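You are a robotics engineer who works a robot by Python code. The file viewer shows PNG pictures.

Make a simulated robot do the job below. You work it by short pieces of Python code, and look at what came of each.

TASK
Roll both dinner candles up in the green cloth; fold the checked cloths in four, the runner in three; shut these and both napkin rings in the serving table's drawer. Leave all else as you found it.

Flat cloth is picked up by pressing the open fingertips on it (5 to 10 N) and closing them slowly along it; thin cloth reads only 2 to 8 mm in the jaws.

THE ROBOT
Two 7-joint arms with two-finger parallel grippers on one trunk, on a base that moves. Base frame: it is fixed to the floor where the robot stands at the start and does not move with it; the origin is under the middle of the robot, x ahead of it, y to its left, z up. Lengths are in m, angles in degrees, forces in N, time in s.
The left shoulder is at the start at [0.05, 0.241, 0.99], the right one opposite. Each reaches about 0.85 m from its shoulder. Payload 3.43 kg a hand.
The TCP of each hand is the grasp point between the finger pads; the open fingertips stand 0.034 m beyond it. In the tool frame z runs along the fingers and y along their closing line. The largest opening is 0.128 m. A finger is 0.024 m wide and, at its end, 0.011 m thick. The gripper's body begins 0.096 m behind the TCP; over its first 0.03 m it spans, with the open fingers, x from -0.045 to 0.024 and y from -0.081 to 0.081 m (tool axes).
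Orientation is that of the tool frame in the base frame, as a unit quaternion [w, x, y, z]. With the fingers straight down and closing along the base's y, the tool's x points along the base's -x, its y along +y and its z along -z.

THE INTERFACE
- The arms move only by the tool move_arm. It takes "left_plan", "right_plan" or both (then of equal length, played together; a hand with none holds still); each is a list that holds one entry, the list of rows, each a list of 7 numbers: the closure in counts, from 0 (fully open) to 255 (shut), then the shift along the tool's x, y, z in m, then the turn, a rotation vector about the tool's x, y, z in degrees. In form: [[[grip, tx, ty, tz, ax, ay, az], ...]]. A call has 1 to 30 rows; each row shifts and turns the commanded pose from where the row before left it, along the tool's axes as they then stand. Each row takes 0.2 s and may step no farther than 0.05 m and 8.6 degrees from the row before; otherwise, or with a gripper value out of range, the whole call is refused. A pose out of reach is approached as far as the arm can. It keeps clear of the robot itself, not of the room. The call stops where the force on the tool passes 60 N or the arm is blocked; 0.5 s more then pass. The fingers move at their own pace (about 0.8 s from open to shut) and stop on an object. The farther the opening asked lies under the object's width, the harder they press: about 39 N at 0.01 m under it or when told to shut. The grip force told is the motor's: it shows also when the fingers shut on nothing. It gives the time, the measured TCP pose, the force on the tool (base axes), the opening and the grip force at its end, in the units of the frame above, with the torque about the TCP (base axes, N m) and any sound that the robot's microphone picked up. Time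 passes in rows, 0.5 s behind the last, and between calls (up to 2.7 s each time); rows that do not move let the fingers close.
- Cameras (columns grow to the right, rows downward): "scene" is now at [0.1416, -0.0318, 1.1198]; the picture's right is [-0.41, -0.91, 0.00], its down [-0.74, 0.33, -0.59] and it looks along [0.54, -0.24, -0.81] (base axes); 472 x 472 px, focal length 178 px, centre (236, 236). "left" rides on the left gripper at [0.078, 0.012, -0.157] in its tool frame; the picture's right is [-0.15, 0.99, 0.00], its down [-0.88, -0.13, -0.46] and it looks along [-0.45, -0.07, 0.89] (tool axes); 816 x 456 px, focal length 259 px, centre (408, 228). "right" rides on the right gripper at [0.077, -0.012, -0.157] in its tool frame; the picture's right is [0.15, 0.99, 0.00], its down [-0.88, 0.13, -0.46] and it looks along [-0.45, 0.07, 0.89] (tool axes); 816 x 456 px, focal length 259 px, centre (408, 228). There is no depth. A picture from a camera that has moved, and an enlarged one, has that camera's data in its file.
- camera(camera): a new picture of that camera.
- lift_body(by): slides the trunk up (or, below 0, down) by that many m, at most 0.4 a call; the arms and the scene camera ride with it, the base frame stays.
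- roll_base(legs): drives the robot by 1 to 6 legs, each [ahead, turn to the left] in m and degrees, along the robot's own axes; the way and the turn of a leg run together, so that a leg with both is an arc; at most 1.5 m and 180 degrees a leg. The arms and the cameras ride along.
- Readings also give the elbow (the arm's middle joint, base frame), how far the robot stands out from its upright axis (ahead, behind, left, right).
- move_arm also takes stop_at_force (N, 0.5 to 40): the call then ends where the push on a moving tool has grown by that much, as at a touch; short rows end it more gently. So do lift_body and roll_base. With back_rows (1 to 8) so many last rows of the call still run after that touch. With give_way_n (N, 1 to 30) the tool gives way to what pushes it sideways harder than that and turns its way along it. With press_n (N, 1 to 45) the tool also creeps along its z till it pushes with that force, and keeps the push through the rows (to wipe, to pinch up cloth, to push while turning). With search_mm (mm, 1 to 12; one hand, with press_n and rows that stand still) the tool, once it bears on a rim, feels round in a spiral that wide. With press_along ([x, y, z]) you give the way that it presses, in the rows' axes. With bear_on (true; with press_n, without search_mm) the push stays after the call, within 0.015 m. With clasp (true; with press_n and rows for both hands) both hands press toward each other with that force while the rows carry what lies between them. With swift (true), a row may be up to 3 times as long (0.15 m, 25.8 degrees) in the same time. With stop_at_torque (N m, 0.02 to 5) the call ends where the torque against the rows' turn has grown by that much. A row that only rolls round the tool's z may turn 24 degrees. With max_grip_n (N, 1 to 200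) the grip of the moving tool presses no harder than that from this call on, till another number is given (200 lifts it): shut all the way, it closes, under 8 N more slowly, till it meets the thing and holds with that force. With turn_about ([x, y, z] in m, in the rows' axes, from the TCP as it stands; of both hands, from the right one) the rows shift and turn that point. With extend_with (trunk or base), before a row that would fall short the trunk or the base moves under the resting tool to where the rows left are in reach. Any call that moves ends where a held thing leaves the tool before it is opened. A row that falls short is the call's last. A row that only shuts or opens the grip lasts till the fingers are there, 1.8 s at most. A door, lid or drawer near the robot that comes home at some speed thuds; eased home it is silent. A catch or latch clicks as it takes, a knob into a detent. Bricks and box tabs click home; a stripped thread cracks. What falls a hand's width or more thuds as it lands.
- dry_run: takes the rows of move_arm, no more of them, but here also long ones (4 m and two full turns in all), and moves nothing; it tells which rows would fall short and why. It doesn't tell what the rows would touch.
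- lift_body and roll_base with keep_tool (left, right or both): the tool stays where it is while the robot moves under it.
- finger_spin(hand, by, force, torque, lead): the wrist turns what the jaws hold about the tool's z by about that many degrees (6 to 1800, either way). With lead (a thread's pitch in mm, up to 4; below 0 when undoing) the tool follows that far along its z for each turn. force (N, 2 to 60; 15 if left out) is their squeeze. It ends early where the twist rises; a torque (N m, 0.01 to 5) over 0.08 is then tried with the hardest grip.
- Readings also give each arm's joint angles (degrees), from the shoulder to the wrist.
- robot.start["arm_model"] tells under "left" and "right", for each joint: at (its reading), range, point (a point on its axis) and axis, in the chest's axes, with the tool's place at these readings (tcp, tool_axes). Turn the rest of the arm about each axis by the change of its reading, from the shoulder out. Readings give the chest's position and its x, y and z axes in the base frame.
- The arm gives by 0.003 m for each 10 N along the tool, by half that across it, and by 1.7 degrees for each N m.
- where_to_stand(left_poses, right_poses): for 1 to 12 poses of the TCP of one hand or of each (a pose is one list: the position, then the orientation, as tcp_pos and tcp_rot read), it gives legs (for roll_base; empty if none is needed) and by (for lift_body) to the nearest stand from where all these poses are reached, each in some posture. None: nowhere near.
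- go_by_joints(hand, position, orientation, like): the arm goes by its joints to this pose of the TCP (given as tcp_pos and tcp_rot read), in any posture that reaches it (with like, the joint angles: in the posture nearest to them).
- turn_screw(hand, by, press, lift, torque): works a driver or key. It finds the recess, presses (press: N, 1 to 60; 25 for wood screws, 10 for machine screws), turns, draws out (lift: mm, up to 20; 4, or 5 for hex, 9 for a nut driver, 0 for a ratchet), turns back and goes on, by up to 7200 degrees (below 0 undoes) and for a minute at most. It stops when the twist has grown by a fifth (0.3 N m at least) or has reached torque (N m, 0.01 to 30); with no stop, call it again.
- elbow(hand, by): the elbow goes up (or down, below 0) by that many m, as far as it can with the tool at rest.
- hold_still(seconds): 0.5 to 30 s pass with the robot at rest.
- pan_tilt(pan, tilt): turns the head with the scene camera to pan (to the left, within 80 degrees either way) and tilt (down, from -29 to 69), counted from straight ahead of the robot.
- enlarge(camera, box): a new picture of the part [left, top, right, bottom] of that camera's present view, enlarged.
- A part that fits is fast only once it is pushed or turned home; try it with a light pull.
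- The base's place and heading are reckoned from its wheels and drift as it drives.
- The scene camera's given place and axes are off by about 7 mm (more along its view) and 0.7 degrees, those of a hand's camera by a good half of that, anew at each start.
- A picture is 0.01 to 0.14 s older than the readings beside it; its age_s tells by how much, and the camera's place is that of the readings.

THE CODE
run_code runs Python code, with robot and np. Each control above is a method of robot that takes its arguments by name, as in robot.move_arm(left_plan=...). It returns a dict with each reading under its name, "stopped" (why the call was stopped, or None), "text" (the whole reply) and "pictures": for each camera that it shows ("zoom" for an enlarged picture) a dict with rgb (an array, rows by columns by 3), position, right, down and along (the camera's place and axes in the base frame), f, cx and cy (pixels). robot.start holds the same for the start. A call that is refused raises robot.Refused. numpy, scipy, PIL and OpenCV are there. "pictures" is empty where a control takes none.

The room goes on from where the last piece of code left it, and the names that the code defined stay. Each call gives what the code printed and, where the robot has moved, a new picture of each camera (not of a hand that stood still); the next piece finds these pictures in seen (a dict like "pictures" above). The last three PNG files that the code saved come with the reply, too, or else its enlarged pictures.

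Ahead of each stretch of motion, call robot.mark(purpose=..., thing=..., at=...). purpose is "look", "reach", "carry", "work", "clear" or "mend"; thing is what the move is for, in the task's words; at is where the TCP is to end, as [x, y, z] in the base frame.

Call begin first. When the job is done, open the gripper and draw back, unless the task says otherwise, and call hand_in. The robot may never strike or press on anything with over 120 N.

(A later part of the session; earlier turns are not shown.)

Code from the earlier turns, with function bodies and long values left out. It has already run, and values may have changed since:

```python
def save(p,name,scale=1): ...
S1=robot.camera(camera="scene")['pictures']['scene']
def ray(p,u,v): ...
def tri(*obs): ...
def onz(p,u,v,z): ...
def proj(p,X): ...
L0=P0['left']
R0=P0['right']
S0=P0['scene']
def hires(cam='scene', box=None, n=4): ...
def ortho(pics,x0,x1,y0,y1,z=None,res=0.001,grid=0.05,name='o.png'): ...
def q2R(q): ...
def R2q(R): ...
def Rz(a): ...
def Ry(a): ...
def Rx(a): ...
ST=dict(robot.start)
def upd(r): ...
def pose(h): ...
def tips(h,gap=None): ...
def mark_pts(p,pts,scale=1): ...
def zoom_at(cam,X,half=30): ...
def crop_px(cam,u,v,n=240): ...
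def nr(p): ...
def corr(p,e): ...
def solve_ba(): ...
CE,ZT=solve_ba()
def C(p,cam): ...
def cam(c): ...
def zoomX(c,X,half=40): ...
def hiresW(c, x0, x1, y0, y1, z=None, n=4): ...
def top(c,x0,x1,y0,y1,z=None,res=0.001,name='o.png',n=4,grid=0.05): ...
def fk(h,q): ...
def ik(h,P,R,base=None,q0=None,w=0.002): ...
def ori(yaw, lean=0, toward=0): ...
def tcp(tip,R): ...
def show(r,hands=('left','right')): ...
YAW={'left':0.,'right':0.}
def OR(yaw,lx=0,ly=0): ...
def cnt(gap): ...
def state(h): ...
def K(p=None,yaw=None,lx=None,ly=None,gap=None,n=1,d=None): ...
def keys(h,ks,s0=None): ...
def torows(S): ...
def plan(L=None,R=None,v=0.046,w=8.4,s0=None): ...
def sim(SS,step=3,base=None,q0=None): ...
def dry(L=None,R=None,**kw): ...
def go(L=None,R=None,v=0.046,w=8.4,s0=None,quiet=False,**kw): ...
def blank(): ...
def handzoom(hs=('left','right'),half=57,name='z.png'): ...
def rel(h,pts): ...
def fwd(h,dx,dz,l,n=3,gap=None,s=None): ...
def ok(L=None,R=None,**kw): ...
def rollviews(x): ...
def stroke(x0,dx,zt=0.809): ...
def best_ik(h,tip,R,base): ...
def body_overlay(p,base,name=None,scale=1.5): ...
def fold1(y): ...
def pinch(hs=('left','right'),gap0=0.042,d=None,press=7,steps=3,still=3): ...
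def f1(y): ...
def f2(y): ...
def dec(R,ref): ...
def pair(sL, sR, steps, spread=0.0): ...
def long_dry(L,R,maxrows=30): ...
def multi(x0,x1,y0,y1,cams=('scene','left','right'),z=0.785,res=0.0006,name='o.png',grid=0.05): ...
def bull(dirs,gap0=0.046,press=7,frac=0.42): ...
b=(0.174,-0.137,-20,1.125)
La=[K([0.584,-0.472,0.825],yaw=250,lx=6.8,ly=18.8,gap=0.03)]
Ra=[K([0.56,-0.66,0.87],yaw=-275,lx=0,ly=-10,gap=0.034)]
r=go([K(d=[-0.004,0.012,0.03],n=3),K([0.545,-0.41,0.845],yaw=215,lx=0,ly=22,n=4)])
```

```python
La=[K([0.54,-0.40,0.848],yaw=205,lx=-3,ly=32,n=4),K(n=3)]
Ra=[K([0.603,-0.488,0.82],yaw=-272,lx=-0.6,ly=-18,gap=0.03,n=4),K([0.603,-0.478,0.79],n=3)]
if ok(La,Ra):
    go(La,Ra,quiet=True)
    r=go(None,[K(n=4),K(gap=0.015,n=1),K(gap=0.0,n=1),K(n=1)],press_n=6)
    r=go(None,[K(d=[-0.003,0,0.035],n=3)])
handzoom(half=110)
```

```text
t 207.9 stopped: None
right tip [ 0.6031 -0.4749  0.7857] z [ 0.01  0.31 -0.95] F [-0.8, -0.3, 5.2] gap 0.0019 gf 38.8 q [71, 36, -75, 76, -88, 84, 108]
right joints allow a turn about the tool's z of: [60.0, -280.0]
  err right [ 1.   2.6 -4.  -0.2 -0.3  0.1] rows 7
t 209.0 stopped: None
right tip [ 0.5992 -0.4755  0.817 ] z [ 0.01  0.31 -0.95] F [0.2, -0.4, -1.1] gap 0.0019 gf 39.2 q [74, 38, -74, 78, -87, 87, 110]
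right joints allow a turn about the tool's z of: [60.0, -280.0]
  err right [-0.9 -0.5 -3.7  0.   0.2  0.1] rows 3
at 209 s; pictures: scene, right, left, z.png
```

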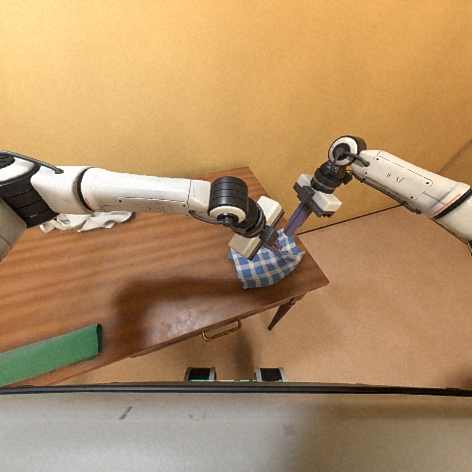

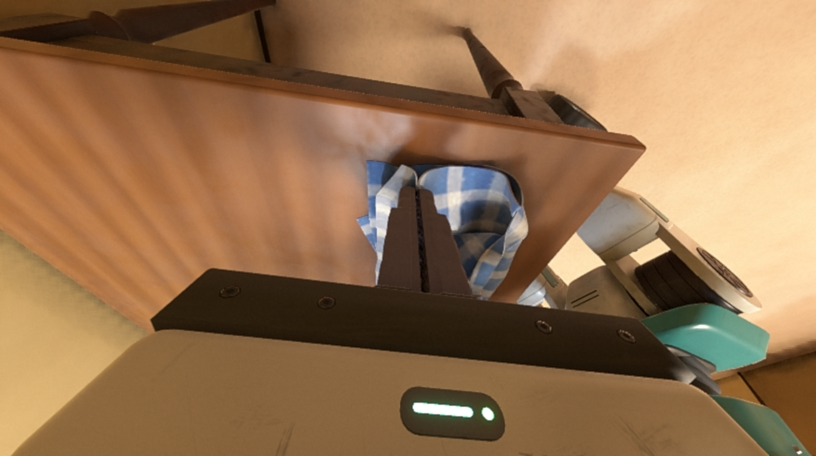

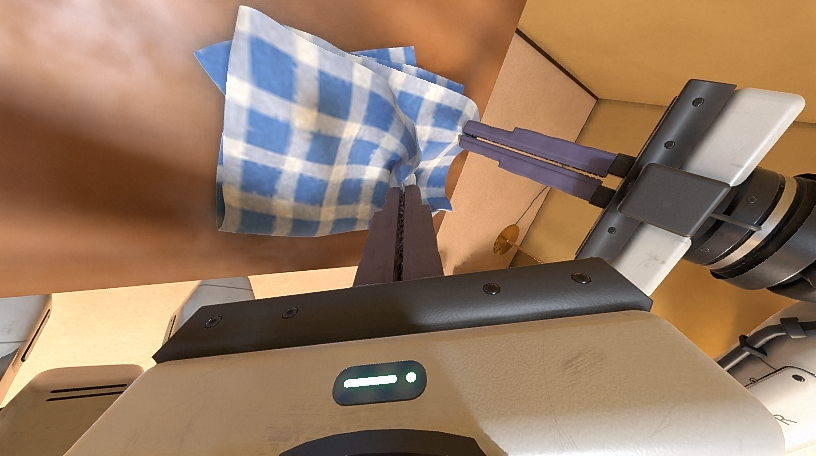

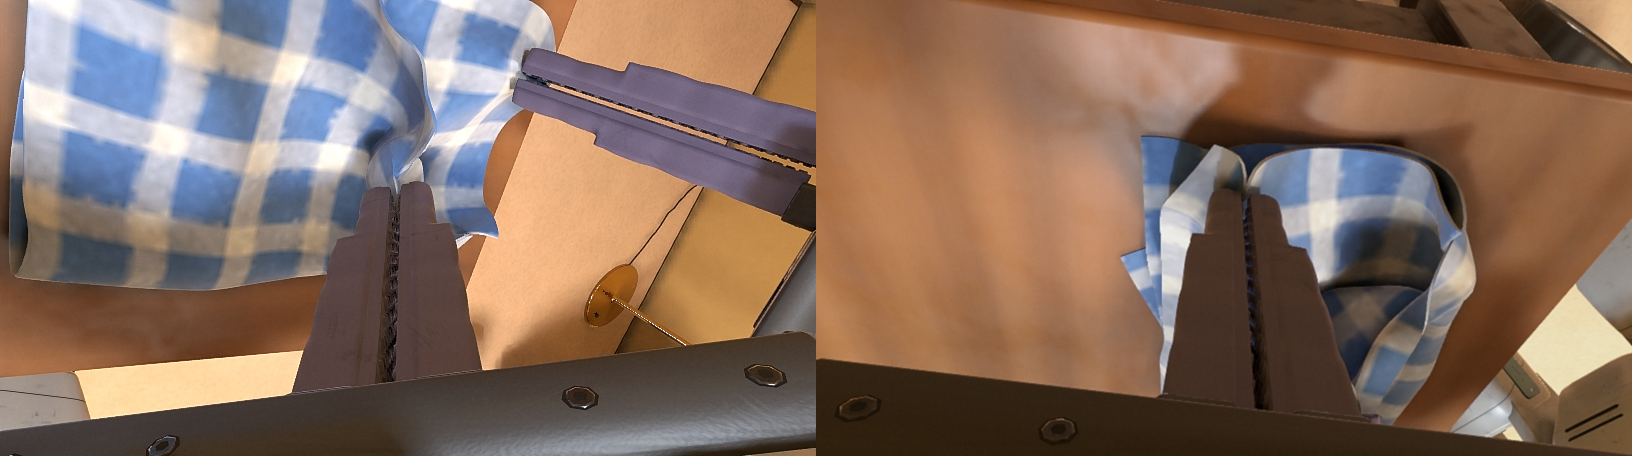

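```python
def rel2w(p,hd=None):
    hd=ST['robot x, y, heading'][2] if hd is None else hd
    c=ST['chest position'];q=Rz(hd)@np.array([p[0],p[1],0]);return [c[0]+q[0],c[1]+q[1],p[2]]
def Krel(p,yaw,lx,ly,n=1,gap=None):
    hd=ST['robot x, y, heading'][2];l=Rz(hd)@np.array([lx,ly,0])
    return K(rel2w(p),yaw=yaw+hd,lx=l[0],ly=l[1],n=n,gap=gap)
La=[K([0.56,-0.33,0.96],yaw=160,lx=-8,ly=25,n=4),Krel([0.55,0.05,1.08],120,-15,12,n=4),Krel([0.60,0.14,1.105],70,-22,8,n=4)]
Ra=[K([0.61,-0.48,0.96],yaw=-277,lx=-6,ly=-14,n=4),Krel([0.58,-0.22,1.08],-268,-15,-10,n=4),Krel([0.60,-0.255,1.105],-270,-22,-10,n=4)]
if ok(La,Ra):
    r=go(La,Ra)
    r=show(robot.roll_base(legs=[[0,20]]));YAW['left']+=20;YAW['right']+=20
    print(r['robot x, y, heading'])
z=zoomX('scene',[0.77,-0.19,0.97],85);save(z,'z.png',1.5)
```

```text
t 214.0 stopped: None
left tip [ 0.7835 -0.2196  1.1056] z [ 0.3  -0.26 -0.92] F [0.5, -0.6, 1.1] gap 0.0022 gf 39.1 q [112, 30, -83, 76, -86, 91, -62]
right tip [ 0.6443 -0.5881  1.1046] z [ 0.4   0.02 -0.91] F [0.9, -0.2, -1.2] gap 0.0019 gf 39.5 q [102, 42, -66, 76, -94, 100, 124]
left joints allow a turn about the tool's z of: [110.0, -230.0] | right joints allow a turn about the tool's z of: [40.0, -290.0]
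  err left [-0.5  0.2  0.6  0.1 -0.1  0. ] rows 21
  err right [ 0.5  1.  -0.4  0.5  0.2  0.1] rows 21
t 216.2 stopped: None
left tip [ 0.7743 -0.0035  1.1052] z [ 0.37 -0.14 -0.92] F [0.3, 0.3, 1.1] gap 0.0022 gf 39.5 q [112, 30, -83, 76, -86, 91, -62]
right tip [ 0.7712 -0.3971  1.1051] z [ 0.37  0.17 -0.91] F [0.9, -0.6, -1.7] gap 0.0019 gf 39.6 q [102, 42, -66, 76, -94, 100, 125]
[0.1719, -0.1379, -0.5]
at 218 s; pictures: scene, right, left, z.png
```

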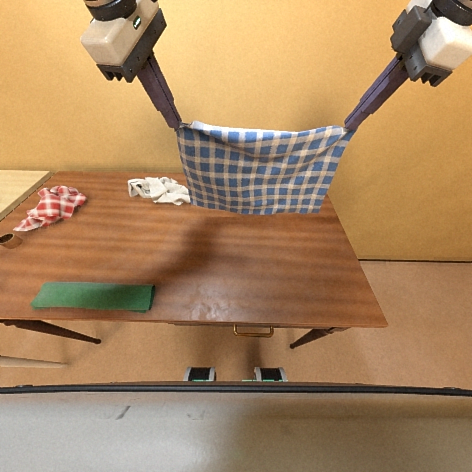

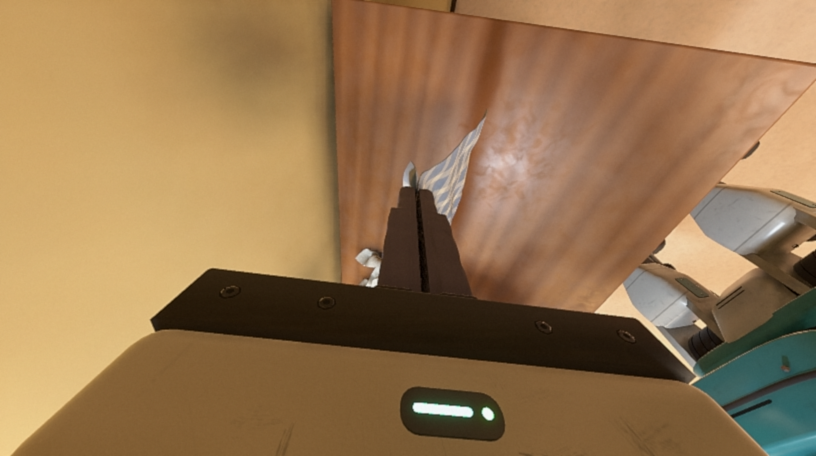

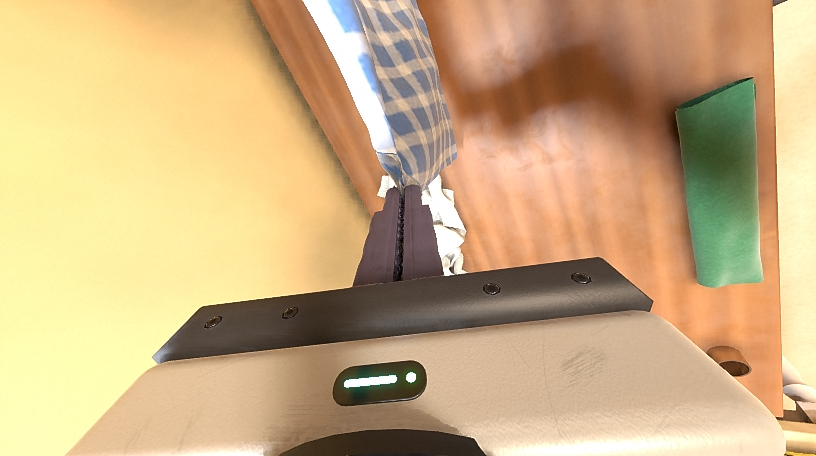

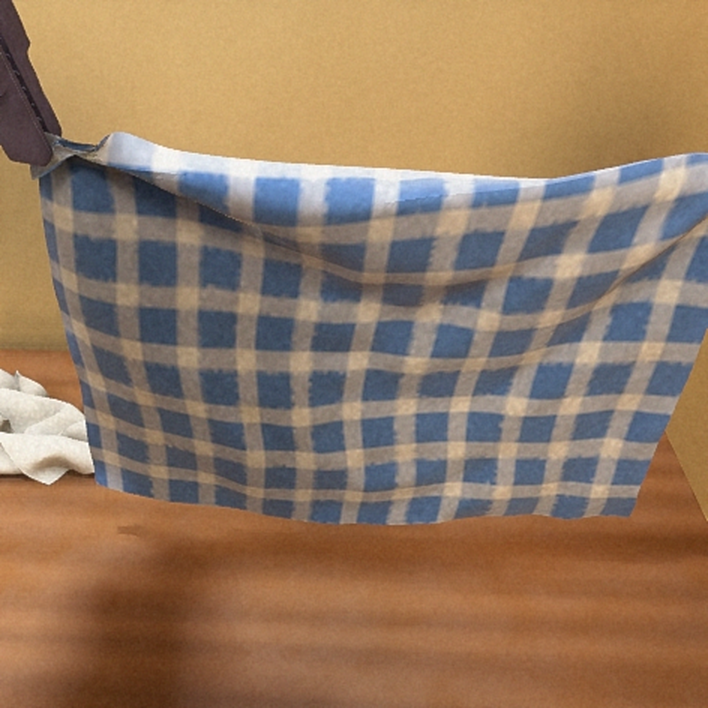

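```python
robot.mark(purpose="mend",thing="blue checked cloth",at=[0.5,0.0,0.83])
for le in(-30,-25,-20,-15):
    def lay(y,ly,yaw): return [K([0.795,y,1.085],lx=-24,n=3),K([0.765,y,1.045],lx=-24,n=3),K([0.655,y,0.925],lx=-24,ly=ly,n=6),K([0.535,y,0.812],lx=le,ly=ly,n=7),K([0.515,y,0.798],lx=le,ly=ly,yaw=yaw,n=3)]
    La,Ra=lay(0.004,12,80),lay(-0.408,-10,-270)
    if ok(La,Ra):
        print(le);r=go(La,Ra);break
handzoom(half=130)
```

```text
DRY [3 3 6 7 3] left hand would fall short: row 17, 18, 19, 20, 21, 22 (row 17: joint 4 at its end (1 is at the shoulder); short by 0.008 m and 0.0 degrees; the last pose is in reach with the trunk moved by 0.1 m; with extend_with the robot looks for a place from which the rows are in reach)
right hand would fall short: row 18, 19, 20, 21 (row 18: joint 4 at its end (1 is at the shoulder); short by 0.011 m and 1.0 degrees; the last pose is in reach with the trunk moved by 0.05 m; with extend_with the robot looks for a place from which the rows are in reach)
DRY [3 3 6 7 3] left hand would fall short: row 18, 19, 20, 21, 22 (row 18: joint 4 at its end (1 is at the shoulder); short by 0.007 m and 0.0 degrees; the last pose is in reach with the trunk moved by 0.05 m; with extend_with the robot looks for a place from which the rows are in reach)
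right hand would fall short: row 20, 21 (row 20: joint 4 at its end (1 is at the shoulder); short by 0.01 m and 0.0 degrees; the last pose is in reach with the trunk moved by 0.05 m; with extend_with the robot looks for a place from which the rows are in reach)
DRY [3 3 6 7 3] left hand would fall short: row 21, 22 (row 21: joint 4 at its end (1 is at the shoulder); short by 0.008 m and 3.0 degrees; the last pose is in reach with the trunk moved by 0.05 m; with extend_with the robot looks for a place from which the rows are in reach)
-15
t 223.8 stopped: None
left tip [0.5143 0.0031 0.7986] z [ 0.26 -0.21 -0.94] F [1.6, -2.3, 0.0] gap 0.0022 gf 39.2 q [80, 58, -100, 142, -122, 70, -11]
right tip [ 0.5146 -0.4074  0.7986] z [ 0.26  0.17 -0.95] F [0.0, 1.6, 0.2] gap 0.0019 gf 38.9 q [60, 85, -77, 140, -112, 64, 148]
left joints allow a turn about the tool's z of: [180.0, -190.0] | right joints allow a turn about the tool's z of: [20.0, -320.0]
  err left [-0.7 -0.9  0.6 -0.1  0.1  0.1] rows 22
  err right [-0.4  0.6  0.6 -0.1  0.1  0. ] rows 22
at 224 s; pictures: scene, right, left, z.png
```

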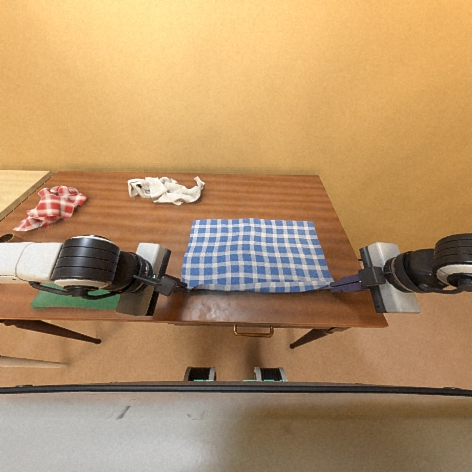

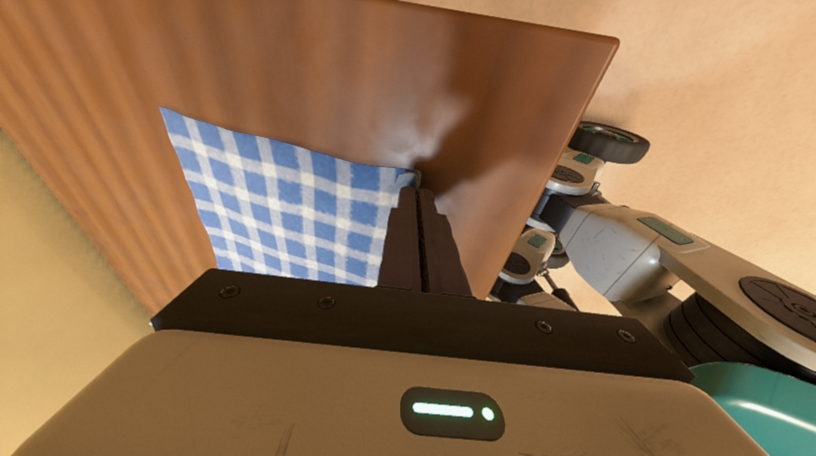

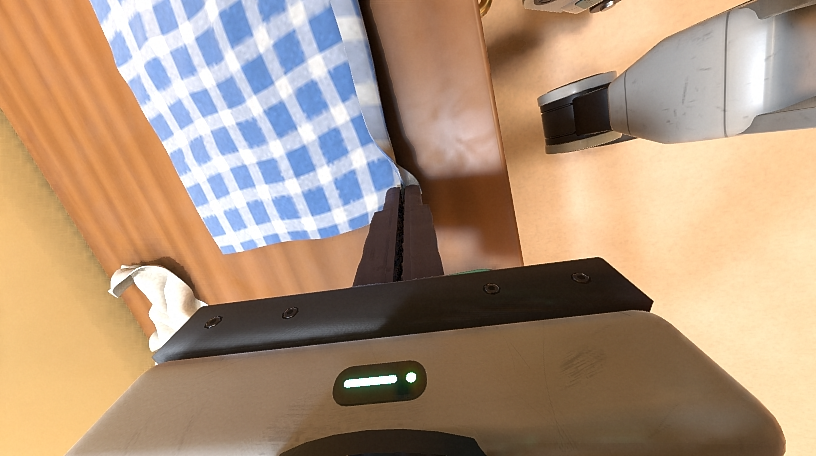

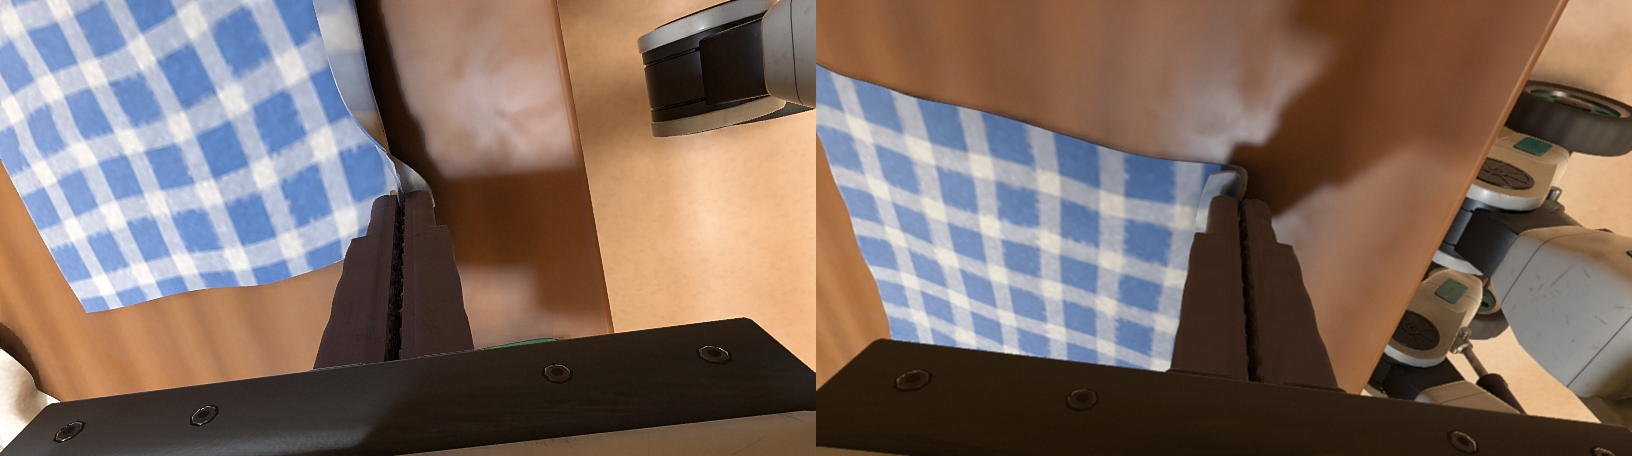

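```python
robot.mark(purpose="clear",thing="blue checked cloth",at=[0.55,0.0,0.9])
La=[K(gap=0.028,n=1),K(d=[-0.028,0,0.004],lx=-8,n=3),K([0.51,0.01,0.85],lx=-6,n=3),K([0.66,0.0,0.88],yaw=140,lx=-12,ly=5,gap=0.04)]
Ra=[K(gap=0.028,n=1),K(d=[-0.028,0,0.004],lx=-8,n=3),K([0.50,-0.41,0.85],lx=-5,n=3),K([0.52,-0.42,0.88],yaw=-215,lx=0,ly=-3,gap=0.04)]
if ok(La,Ra): r=go(La,Ra)
top('scene',0.42,0.86,-0.48,0.1,name='o1.png',z=ZT+0.002,res=0.0007);
```

```text
t 228.6 stopped: None
left tip [6.603e-01 7.000e-04 8.796e-01] z [ 0.21 -0.08 -0.97] F [0.3, 0.1, 0.6] gap 0.0414 gf 0.0 q [94, 42, -91, 109, -96, 81, 28]
right tip [ 0.5205 -0.4203  0.8793] z [ 0.    0.05 -1.  ] F [0.7, 0.8, -1.3] gap 0.0407 gf 0.1 q [77, 71, -71, 128, -87, 96, 90]
left joints allow a turn about the tool's z of: [200.0, -140.0] | right joints allow a turn about the tool's z of: [80.0, -260.0]
  err left [ 0.3  0.7 -0.4 -0.   0.1 -0.2] rows 17
  err right [ 0.5 -0.3 -0.7 -0.1 -0.  -0.1] rows 17
at 229 s; pictures: scene, right, left, o1.png
```

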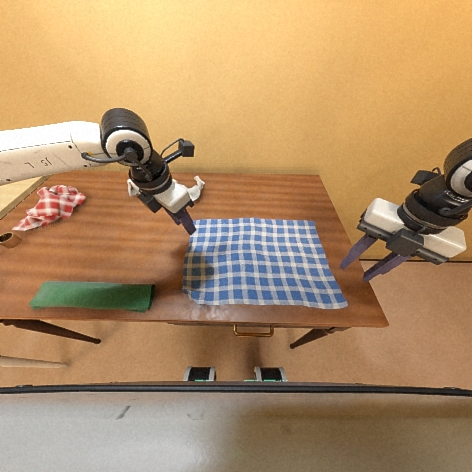

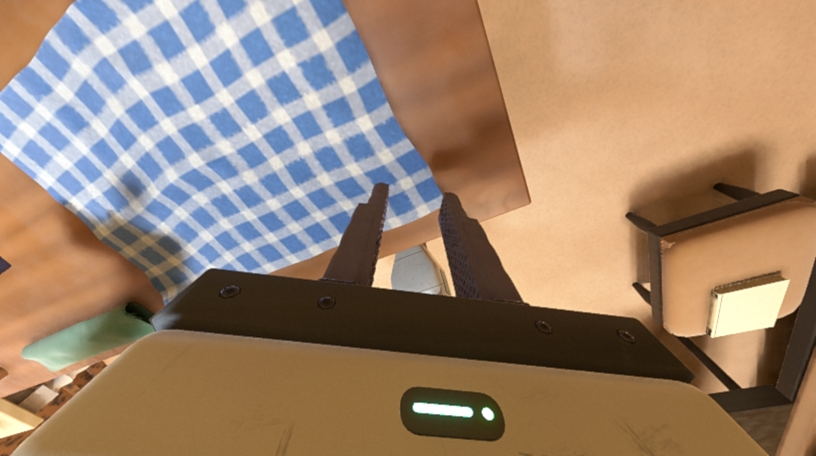

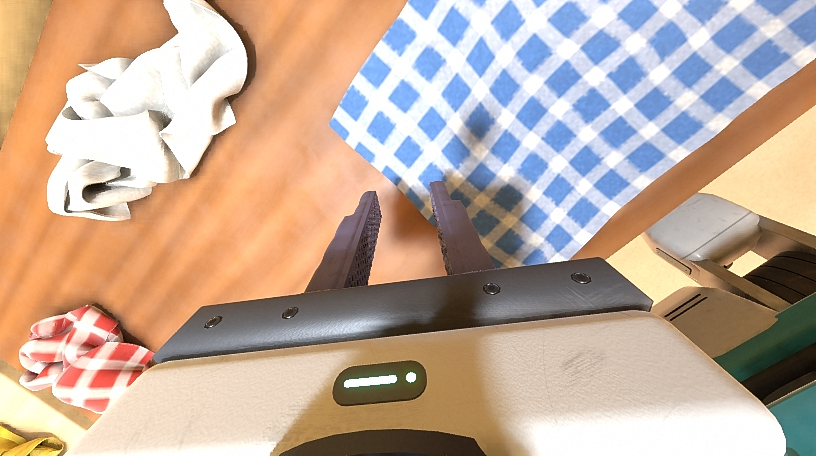

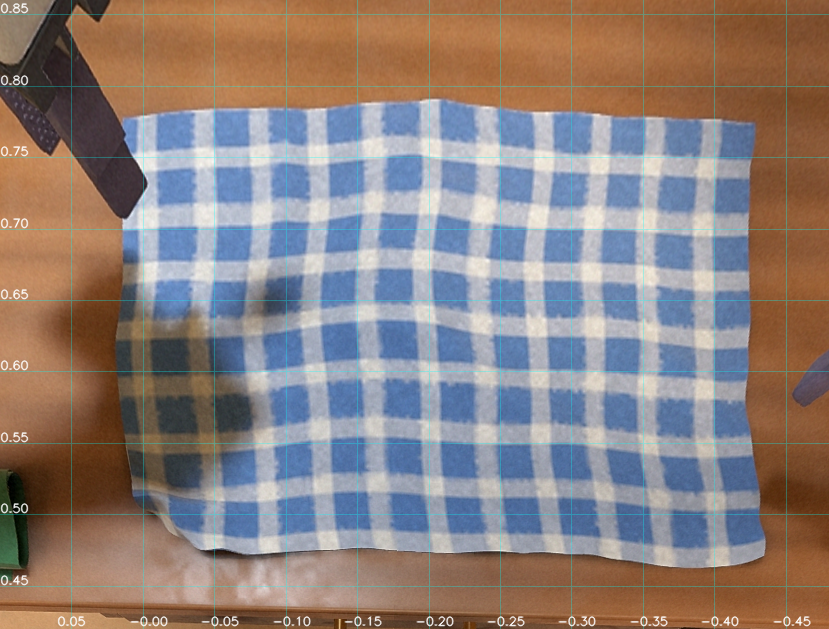

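```python
La=[K([0.748,-0.200,0.815],yaw=179,lx=-13,ly=0,gap=0.042),K([0.755,-0.206,0.789],n=3)]
Ra=[K([0.507,-0.217,0.815],yaw=-181,lx=-4,ly=0,gap=0.042),K([0.507,-0.212,0.787],n=3)]
sL=keys('left',La)[-1];sR=keys('right',Ra)[-1]
steps=[([0.631,-0.205,0.90],0,0,5),([0.631,-0.178,1.008],-1.5,0,5),([0.631,-0.152,0.985],-1.5,-1,3),([0.631,-0.06,0.888],-1.5,-8,6),([0.631,0.036,0.793],-1.5,-18,7)]
a,b=pair(sL,sR,steps)
print([(round(k['lx']),round(k['ly'])) for k in a])
SS=long_dry(La+a,Ra+b)
```

```text
[(-13, 0), (-13, 0), (-13, 1), (-13, 8), (-13, 18)]
[8 3 5 5 3 6 7] idx [1, 2, 4, 5, 6, 7, 9, 10, 11, 12, 14, 15, 16, 17, 18, 20, 21, 22, 23, 25, 26, 27, 28, 30, 31, 32, 33, 35, 36, 37]
right hand would fall short: row 27, 28, 29, 30 (row 27: the arm would meet the robot's body; short by 0.01 m and 1.0 degrees; no clear posture reaches the last pose from here; it does with the tool turned by [30.0, -1.0, 2.0] degrees about the base axes; with extend_with the robot looks for a place from which the rows are in reach)
at 229 s; pictures: scene
```

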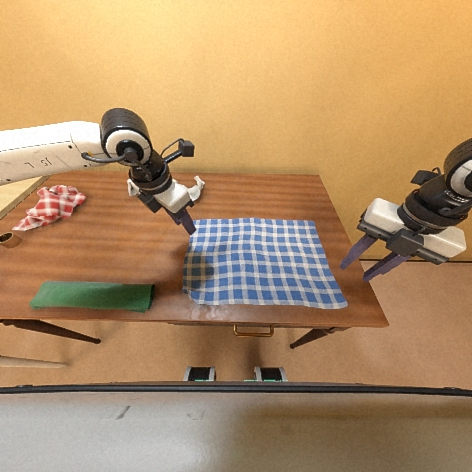

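```python
for ye,ro in((0.005,-12),(0.005,-6),(-0.01,-8),(-0.01,0)):
    steps=[([0.631,-0.208,0.90],0,0,5),([0.631,ye-0.214,1.008],-1.5,0,5),([0.631,ye-0.188,0.985],-1.5,-1,3),([0.631,ye-0.096,0.888],-1.5,ro*0.4,6),([0.631,ye,0.793],-1.5,ro,7)]
    a,b=pair(sL,sR,steps)
    for k,l in zip(a,(0,0,2,9,20)): k['ly']=l
    if ok(La+a,Ra+b): print(ye,ro);break
```

```text
DRY [8 3 5 5 3 6 7] right hand would fall short: row 29, 30 (row 29: the arm would meet the robot's body; short by 0.017 m and 1.0 degrees; no clear posture reaches the last pose from here; it does with the tool turned by [15.0, 0.0, 1.0] degrees about the base axes; with extend_with the robot looks for a place from which the rows are in reach)
DRY [8 3 5 5 3 6 7] right hand would fall short: row 30 (row 30: the arm would meet the robot's body; short by 0.008 m and 0.0 degrees; no clear posture reaches the last pose from here; it does with the tool turned by [15.0, -1.0, 1.0] degrees about the base axes; with extend_with the robot looks for a place from which the rows are in reach)
-0.01 -8
at 229 s; pictures: scene
```

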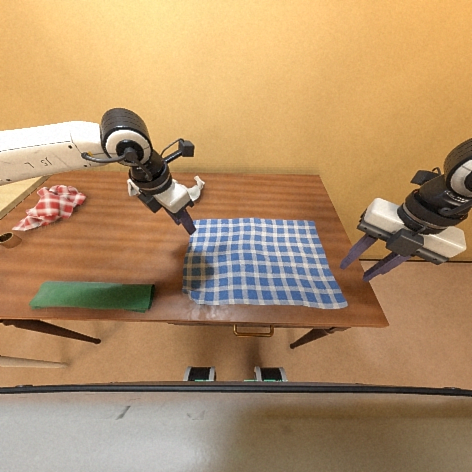

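```python
robot.mark(purpose="reach",thing="blue checked cloth",at=[0.748,-0.206,0.816])
go(La,Ra,quiet=True)
robot.mark(purpose="work",thing="blue checked cloth",at=[0.748,-0.224,1.04])
def pinch2(hs=('left','right'),press=7,still=4,mid=(0.028,0.015)):
    ks={h:[K(n=still)]+[K(gap=g,n=1) for g in mid]+[K(gap=0.0,n=1),K(n=1)] for h in hs}
    return go(ks.get('left'),ks.get('right'),press_n=press)
r=pinch2()
if max(ST['left_finger_gap'],ST['right_finger_gap'])<0.008:
    a,b=pair(state('left'),state('right'),[([0.631,-0.208,0.903],0,0,5),([0.631,-0.224,1.014],-1.5,0,5)],spread=0.001)
    if ok(a,b): r=go(a,b)
handzoom(half=130)
```

```text
t 239.3 stopped: None
left tip [ 0.7578 -0.2068  0.7838] z [ 0.23 -0.01 -0.97] F [0.6, -0.6, 7.5] gap 0.0022 gf 38.8 q [83, -8, -95, 50, -104, 76, 60]
right tip [ 0.5068 -0.2121  0.7822] z [ 0.07  0.   -1.  ] F [0.9, -0.1, 4.5] gap 0.0022 gf 38.6 q [71, 29, -88, 124, -111, 94, 94]
left joints allow a turn about the tool's z of: [230.0, -110.0] | right joints allow a turn about the tool's z of: [90.0, -270.0]
  err left [ 2.3 -0.6 -6.3  0.1  0.   0.6] rows 8
  err right [-0.2  0.7 -3.9  0.1 -0.2 -0.3] rows 8
t 241.9 stopped: None
left tip [ 0.7575 -0.2248  1.0111] z [ 0.22 -0.   -0.97] F [-0.2, 1.0, -0.2] gap 0.0022 gf 39.0 q [105, -15, -84, 36, -94, 95, 50]
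right tip [ 0.5054 -0.2227  1.0103] z [ 0.06 -0.   -1.  ] F [-0.4, 0.0, 0.8] gap 0.0022 gf 38.9 q [107, 29, -77, 119, -70, 101, 95]
left joints allow a turn about the tool's z of: [220.0, -120.0] | right joints allow a turn about the tool's z of: [80.0, -270.0]
  err left [ 0.5 -0.2 -3.7  0.2  0.2 -0.5] rows 10
  err right [ 0.4  0.6 -2.9  0.4  0.5  0.2] rows 10
at 244 s; pictures: scene, right, left, z.png
```

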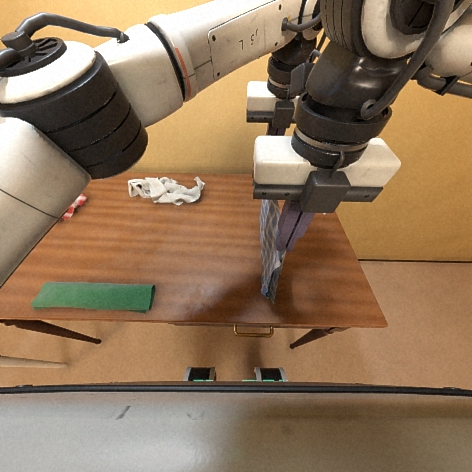

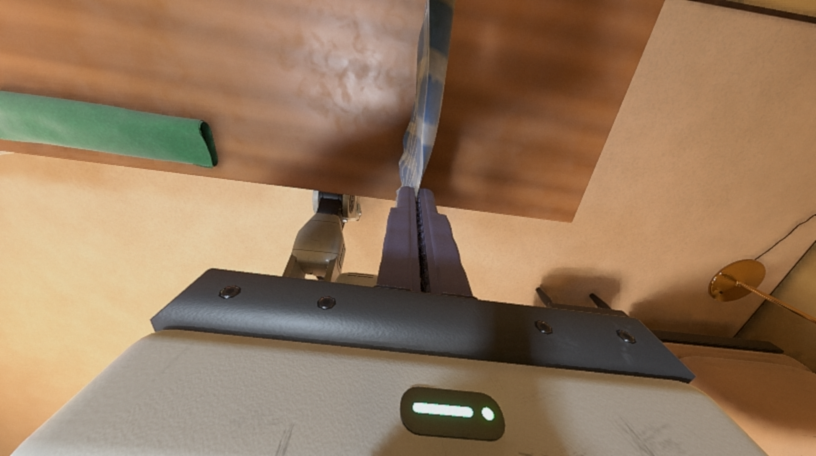

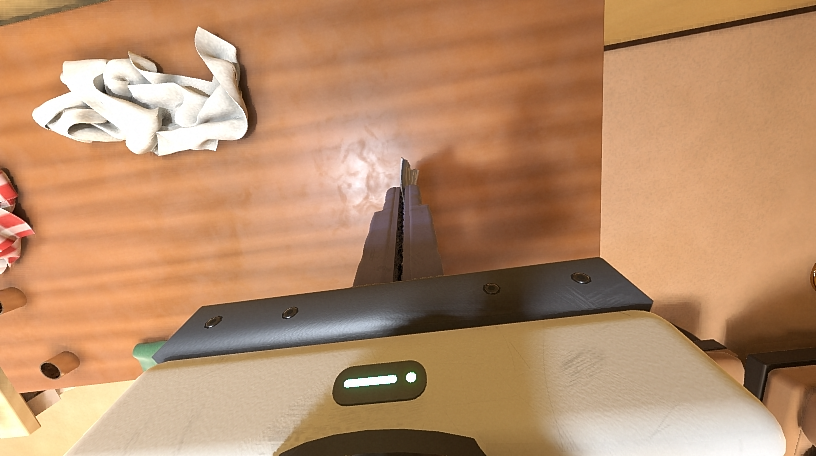

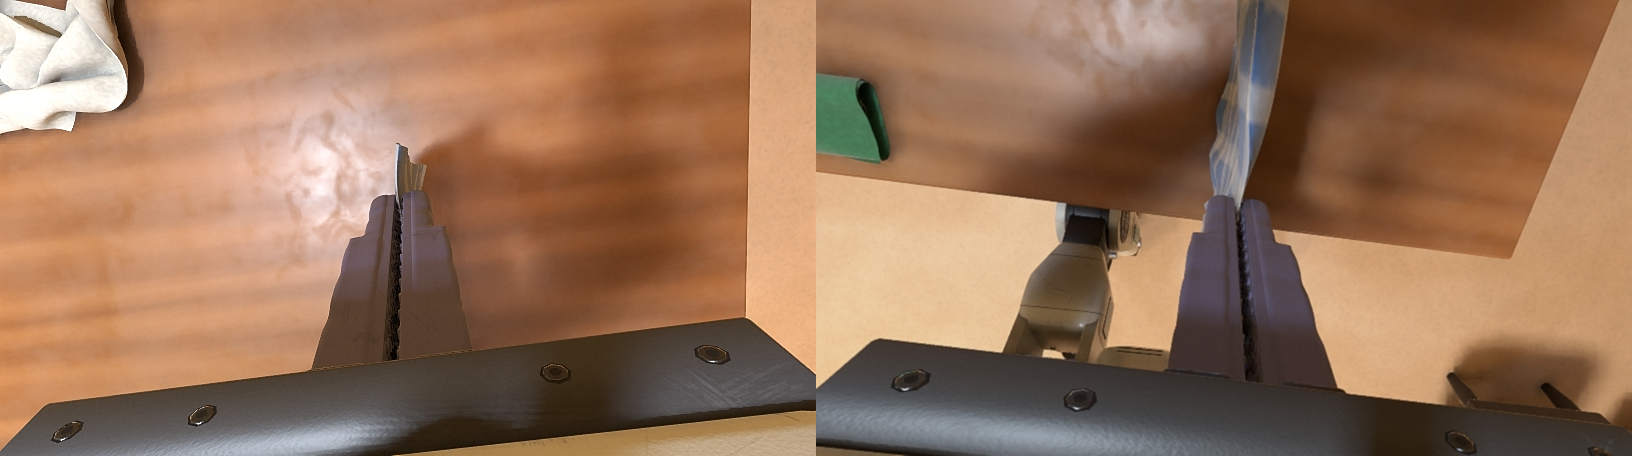

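```python
z=zoomX('scene',[0.49,-0.22,0.82],30);save(z,'z.png')
```

```text
at 244 s; pictures: z.png
```

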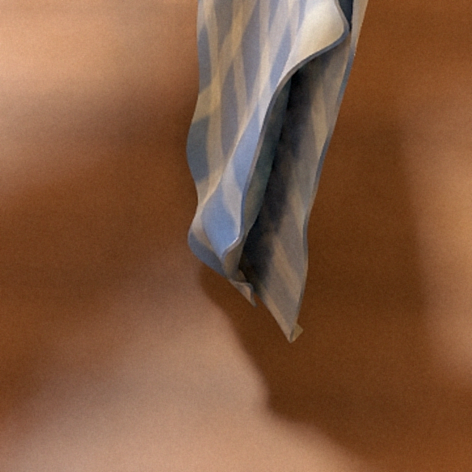

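```python
robot.mark(purpose="work",thing="blue checked cloth",at=[0.75,0.0,0.825])
ye=-0.01
steps=[([0.633,ye-0.188,0.985],0,-1,3),([0.633,ye-0.096,0.888],0,-3,6),([0.633,ye,0.793],0,-8,7)]
a,b=pair(state('left'),state('right'),steps,spread=-0.0005)
for k,l in zip(a,(2,9,20)): k['ly']=l
a+=[K(gap=0.036,n=1),K(d=[0,0.014,0.006],n=2),K(d=[-0.005,0.012,0.05],n=3),K([0.66,0.06,0.90],yaw=120,lx=-5,ly=8)]
b+=[K(gap=0.04,n=1),K(d=[0,0.012,0.008],ly=1,n=2),K(d=[0.003,0,0.05],ly=-3,n=3),K([0.58,-0.30,0.90],yaw=-200,lx=0,ly=0)]
if ok(a,b): r=go(a,b)
multi(0.44,0.82,-0.28,0.06,cams=('scene','left'),z=0.782,res=0.0007)
```

```text
t 252.7 stopped: None
left tip [0.6611 0.0603 0.899 ] z [ 0.09 -0.15 -0.99] F [1.3, -0.1, -0.8] gap 0.0363 gf 0.0 q [88, 50, -81, 103, -89, 88, -7]
right tip [ 0.5811 -0.3003  0.9005] z [ 0.01 -0.   -1.  ] F [-0.6, 0.3, 0.4] gap 0.0403 gf 0.0 q [91, 42, -83, 114, -87, 96, 91]
left joints allow a turn about the tool's z of: [160.0, -180.0] | right joints allow a turn about the tool's z of: [80.0, -260.0]
  err left [ 1.1  0.3 -1.  -0.2 -0.1  0.4] rows 34
  err right [ 1.1 -0.3  0.5  0.1 -0.5  0.1] rows 34
at 253 s; pictures: scene, right, left, o.png
```

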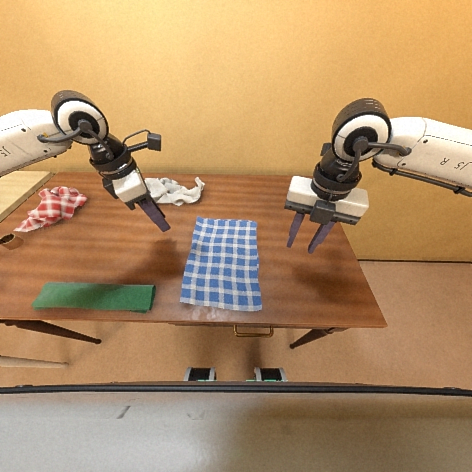

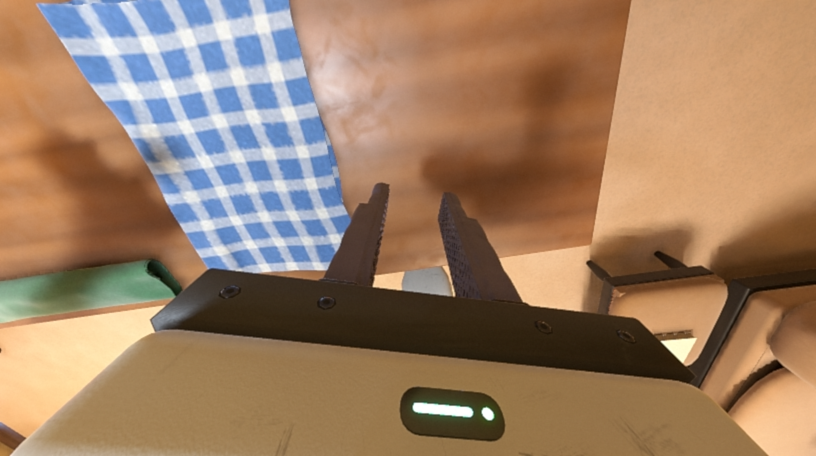

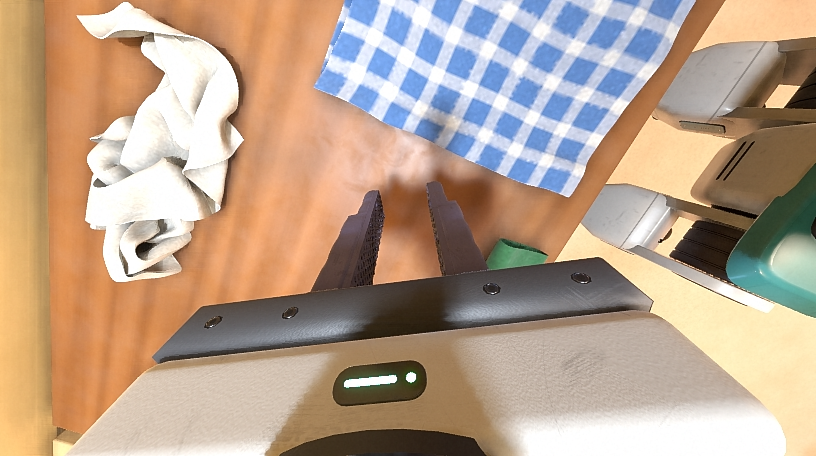

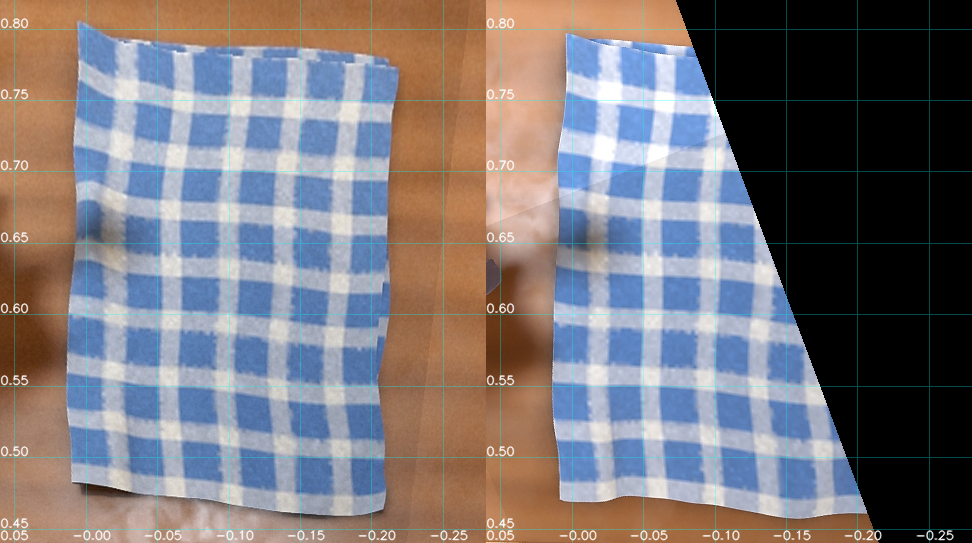

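```python
p=hiresW('right',0.54,0.70,-0.24,-0.18,0.781,n=6)
ortho(p,0.54,0.70,-0.25,-0.17,z=0.7815,res=0.0002,name='o1.png',grid=0.01)
```

```text
at 253 s; pictures: o1.png
```

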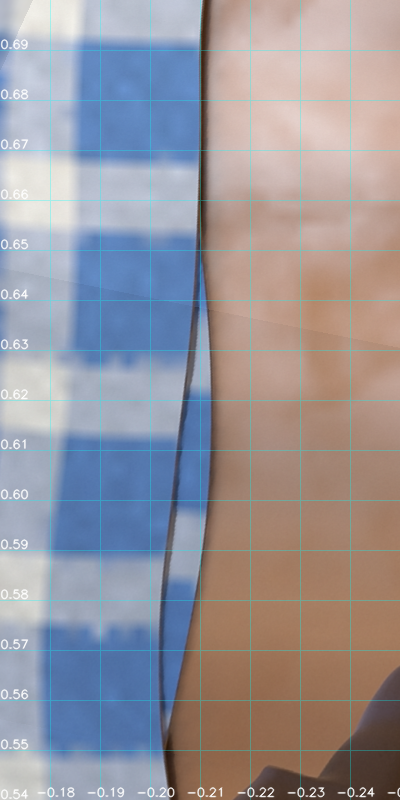

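```python
S0c=C(S0,'scene');S1c=C(S1,'scene');R0c=C(R0,'right');L0c=C(L0,'left')
print('front BL',tri((S0c,502/3,795/3),(S1c,522/2,565/2)))
def onx(p,u,v,x):
    o,d=ray(p,u,v);return o+d*(x-o[0])/d[0]
for x in(0.46,0.47): print('BR',onx(S0c,913/3,668/3,x).round(3),'TR',onx(S0c,945/3,595/3,x).round(3),'TL',onx(S0c,462/3,735/3,x).round(3))
print('handle L',tri((L0c,331,153),(R0c,492,235),(S1c,333,304),(S0c,231,240)),'handle R',tri((L0c,271,158),(R0c,420,224),(S1c,380,321),(S0c,262,232)))
print('post L',tri((S0c,683/3,700/3),(S1c,668/2,588/2),(R0c,970/2,513/2)),'post R',tri((S0c,778/3,672/3),(S1c,762/2,617/2),(R0c,833/2,491/2)))
z=zoomX('scene',[0.44,-0.19,0.7],50);save(z,'z.png',1.5)
```

```text
front BL (array([0.4639, 0.0578, 0.627 ]), array([0.0006, 0.0006]))
BR [ 0.46  -0.468  0.588] TR [ 0.46  -0.464  0.716] TL [0.46  0.057 0.742]
BR [ 0.47  -0.482  0.571] TR [ 0.47  -0.478  0.703] TL [0.47 0.06 0.73]
handle L (array([ 0.438 , -0.1425,  0.6754]), array([0.0019, 0.003 , 0.0023, 0.0043])) handle R (array([ 0.4325, -0.2519,  0.6736]), array([0.0024, 0.0016, 0.0024, 0.0018]))
post L (array([ 0.4695, -0.1446,  0.6776]), array([0.0031, 0.0016, 0.0025])) post R (array([ 0.4632, -0.2539,  0.6822]), array([0.0044, 0.002 , 0.0024]))
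at 253 s; pictures: z.png
```

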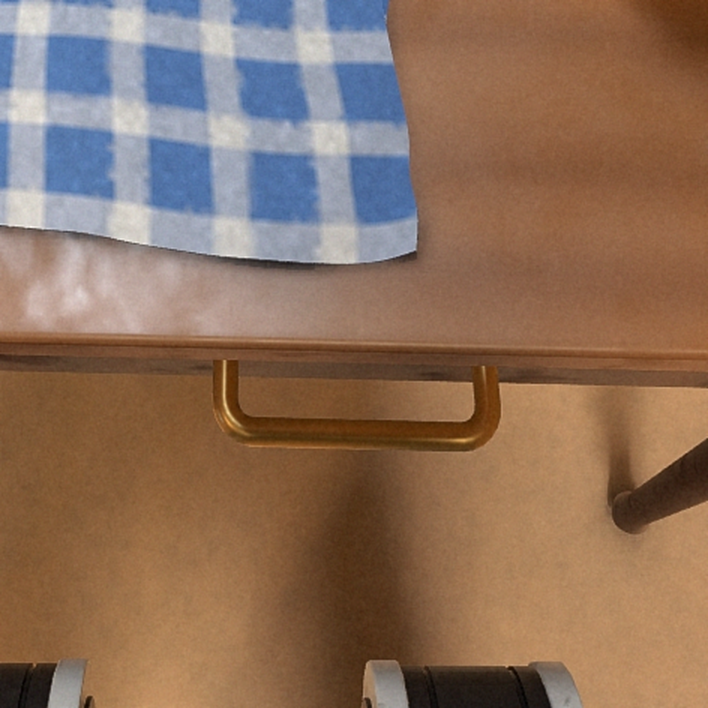

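```python
for hd in(-45,-60):
  b=(0.21,0.30,hd,1.125)
  for yaw,q7 in((-90,-30),(-270,150)):
    q=[80,50,-80,100,-90,80,q7];out=[]
    for x,l in((0.44,45),(0.33,45),(0.22,40),(0.10,35)):
        R=OR(yaw,-l,0);q,e,el=ik('right',tcp([x,-0.197,0.667],R),R,b,q);out.append((q.astype(int).tolist(),e))
    print(hd,yaw,out)
for by,bz in((0.30,1.125),(0.22,1.125),(0.22,1.03)):
  b=(0.21,by,-90,bz)
  for y in(-0.36,-0.22,-0.05):
    print(by,bz,y,best_ik('left',[0.40,y,0.64],OR(0,0,15),b),best_ik('right',[0.205,y,0.64],OR(-360,0,15),b))
```

```text
-45 -90 [([59, 58, -100, 98, -125, 12, -77], 0.0), ([53, 75, -101, 106, -91, 4, -119], 0.02), ([-25, 88, -28, 109, -46, 10, -170], 0.08), ([101, 114, -144, 107, -63, 32, -170], 0.01)]
-45 -270 [([59, 58, -100, 98, -125, 12, 103], 0.0), ([54, 75, -102, 106, -91, 4, 62], 0.02), ([47, 89, -101, 109, -36, 9, 1], 0.02), ([58, 102, -117, 107, -23, 19, -21], 0.0)]
-60 -90 [([55, 38, -89, 84, -100, 24, -112], 0.0), ([49, 55, -86, 95, -88, 22, -128], 0.0), ([45, 70, -84, 101, -78, 25, -142], 0.0), ([40, 84, -83, 102, -59, 28, -165], 0.0)]
-60 -270 [([55, 38, -89, 84, -100, 24, 68], 0.0), ([50, 55, -86, 95, -88, 22, 52], 0.0), ([45, 70, -84, 101, -77, 25, 38], 0.0), ([40, 84, -83, 102, -59, 28, 15], 0.0)]
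0.3 1.125 -0.36 (0.0, [77, 12, -119, 40, -82, 47, -58]) (1.41, [69, -19, -121, 8, -77, 51, 122])
0.3 1.125 -0.22 (0.0, [73, 36, -108, 90, -121, 56, -23]) (0.0, [76, 5, -113, 72, -114, 59, 170])
0.3 1.125 -0.05 (0.0, [56, 50, -102, 123, -146, 71, -4]) (0.0, [34, 14, -78, 106, -158, 96, 170])
0.22 1.125 -0.36 (0.0, [79, 27, -116, 73, -106, 48, -32]) (0.0, [78, -3, -121, 53, -97, 52, 155])
0.22 1.125 -0.22 (0.0, [65, 44, -102, 107, -134, 64, -13]) (0.0, [53, 13, -87, 91, -141, 82, 170])
0.22 1.125 -0.05 (0.0, [47, 53, -104, 134, -159, 78, 4]) (0.0, [84, -6, -134, 116, -130, 66, -131])
0.22 1.03 -0.36 (0.0, [92, 31, -118, 84, -99, 55, -32]) (0.0, [92, 1, -121, 66, -90, 56, 158])
0.22 1.03 -0.22 (0.0, [81, 48, -106, 118, -121, 70, -12]) (0.0, [100, 5, -125, 101, -104, 56, -168])
0.22 1.03 -0.05 (2.54, [80, 49, -118, 142, -133, 79, 12]) (0.0, [98, -3, -123, 127, -117, 70, -133])
at 253 s; pictures: none, as the robot has not moved
```

```python
robot.mark(purpose="reach",thing="serving table's drawer",at=[0.41,-0.197,0.69])
def drive(legs,**kw):
    h0=ST['robot x, y, heading'][2];r=robot.roll_base(legs=legs,**kw);upd(r);dh=ST['robot x, y, heading'][2]-h0
    if kw.get('keep_tool')!='both':
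        for h in YAW: YAW[h]+=dh
    show(r,());print(r['robot x, y, heading'],r['chest position'],r['stands out']);return r
r=drive([[0,-93.5],[-0.44,0],[0,34]])
z=zoomX('scene',[0.44,-0.197,0.69],40);save(z,'z.png',1.5)
```

```text
t 261.1 stopped: None
[0.217, 0.2932, -61.6] [0.2174, 0.2908, 1.1316] [0.54, 0.28, 0.53, 0.5]
at 261 s; pictures: scene, right, left, z.png
```

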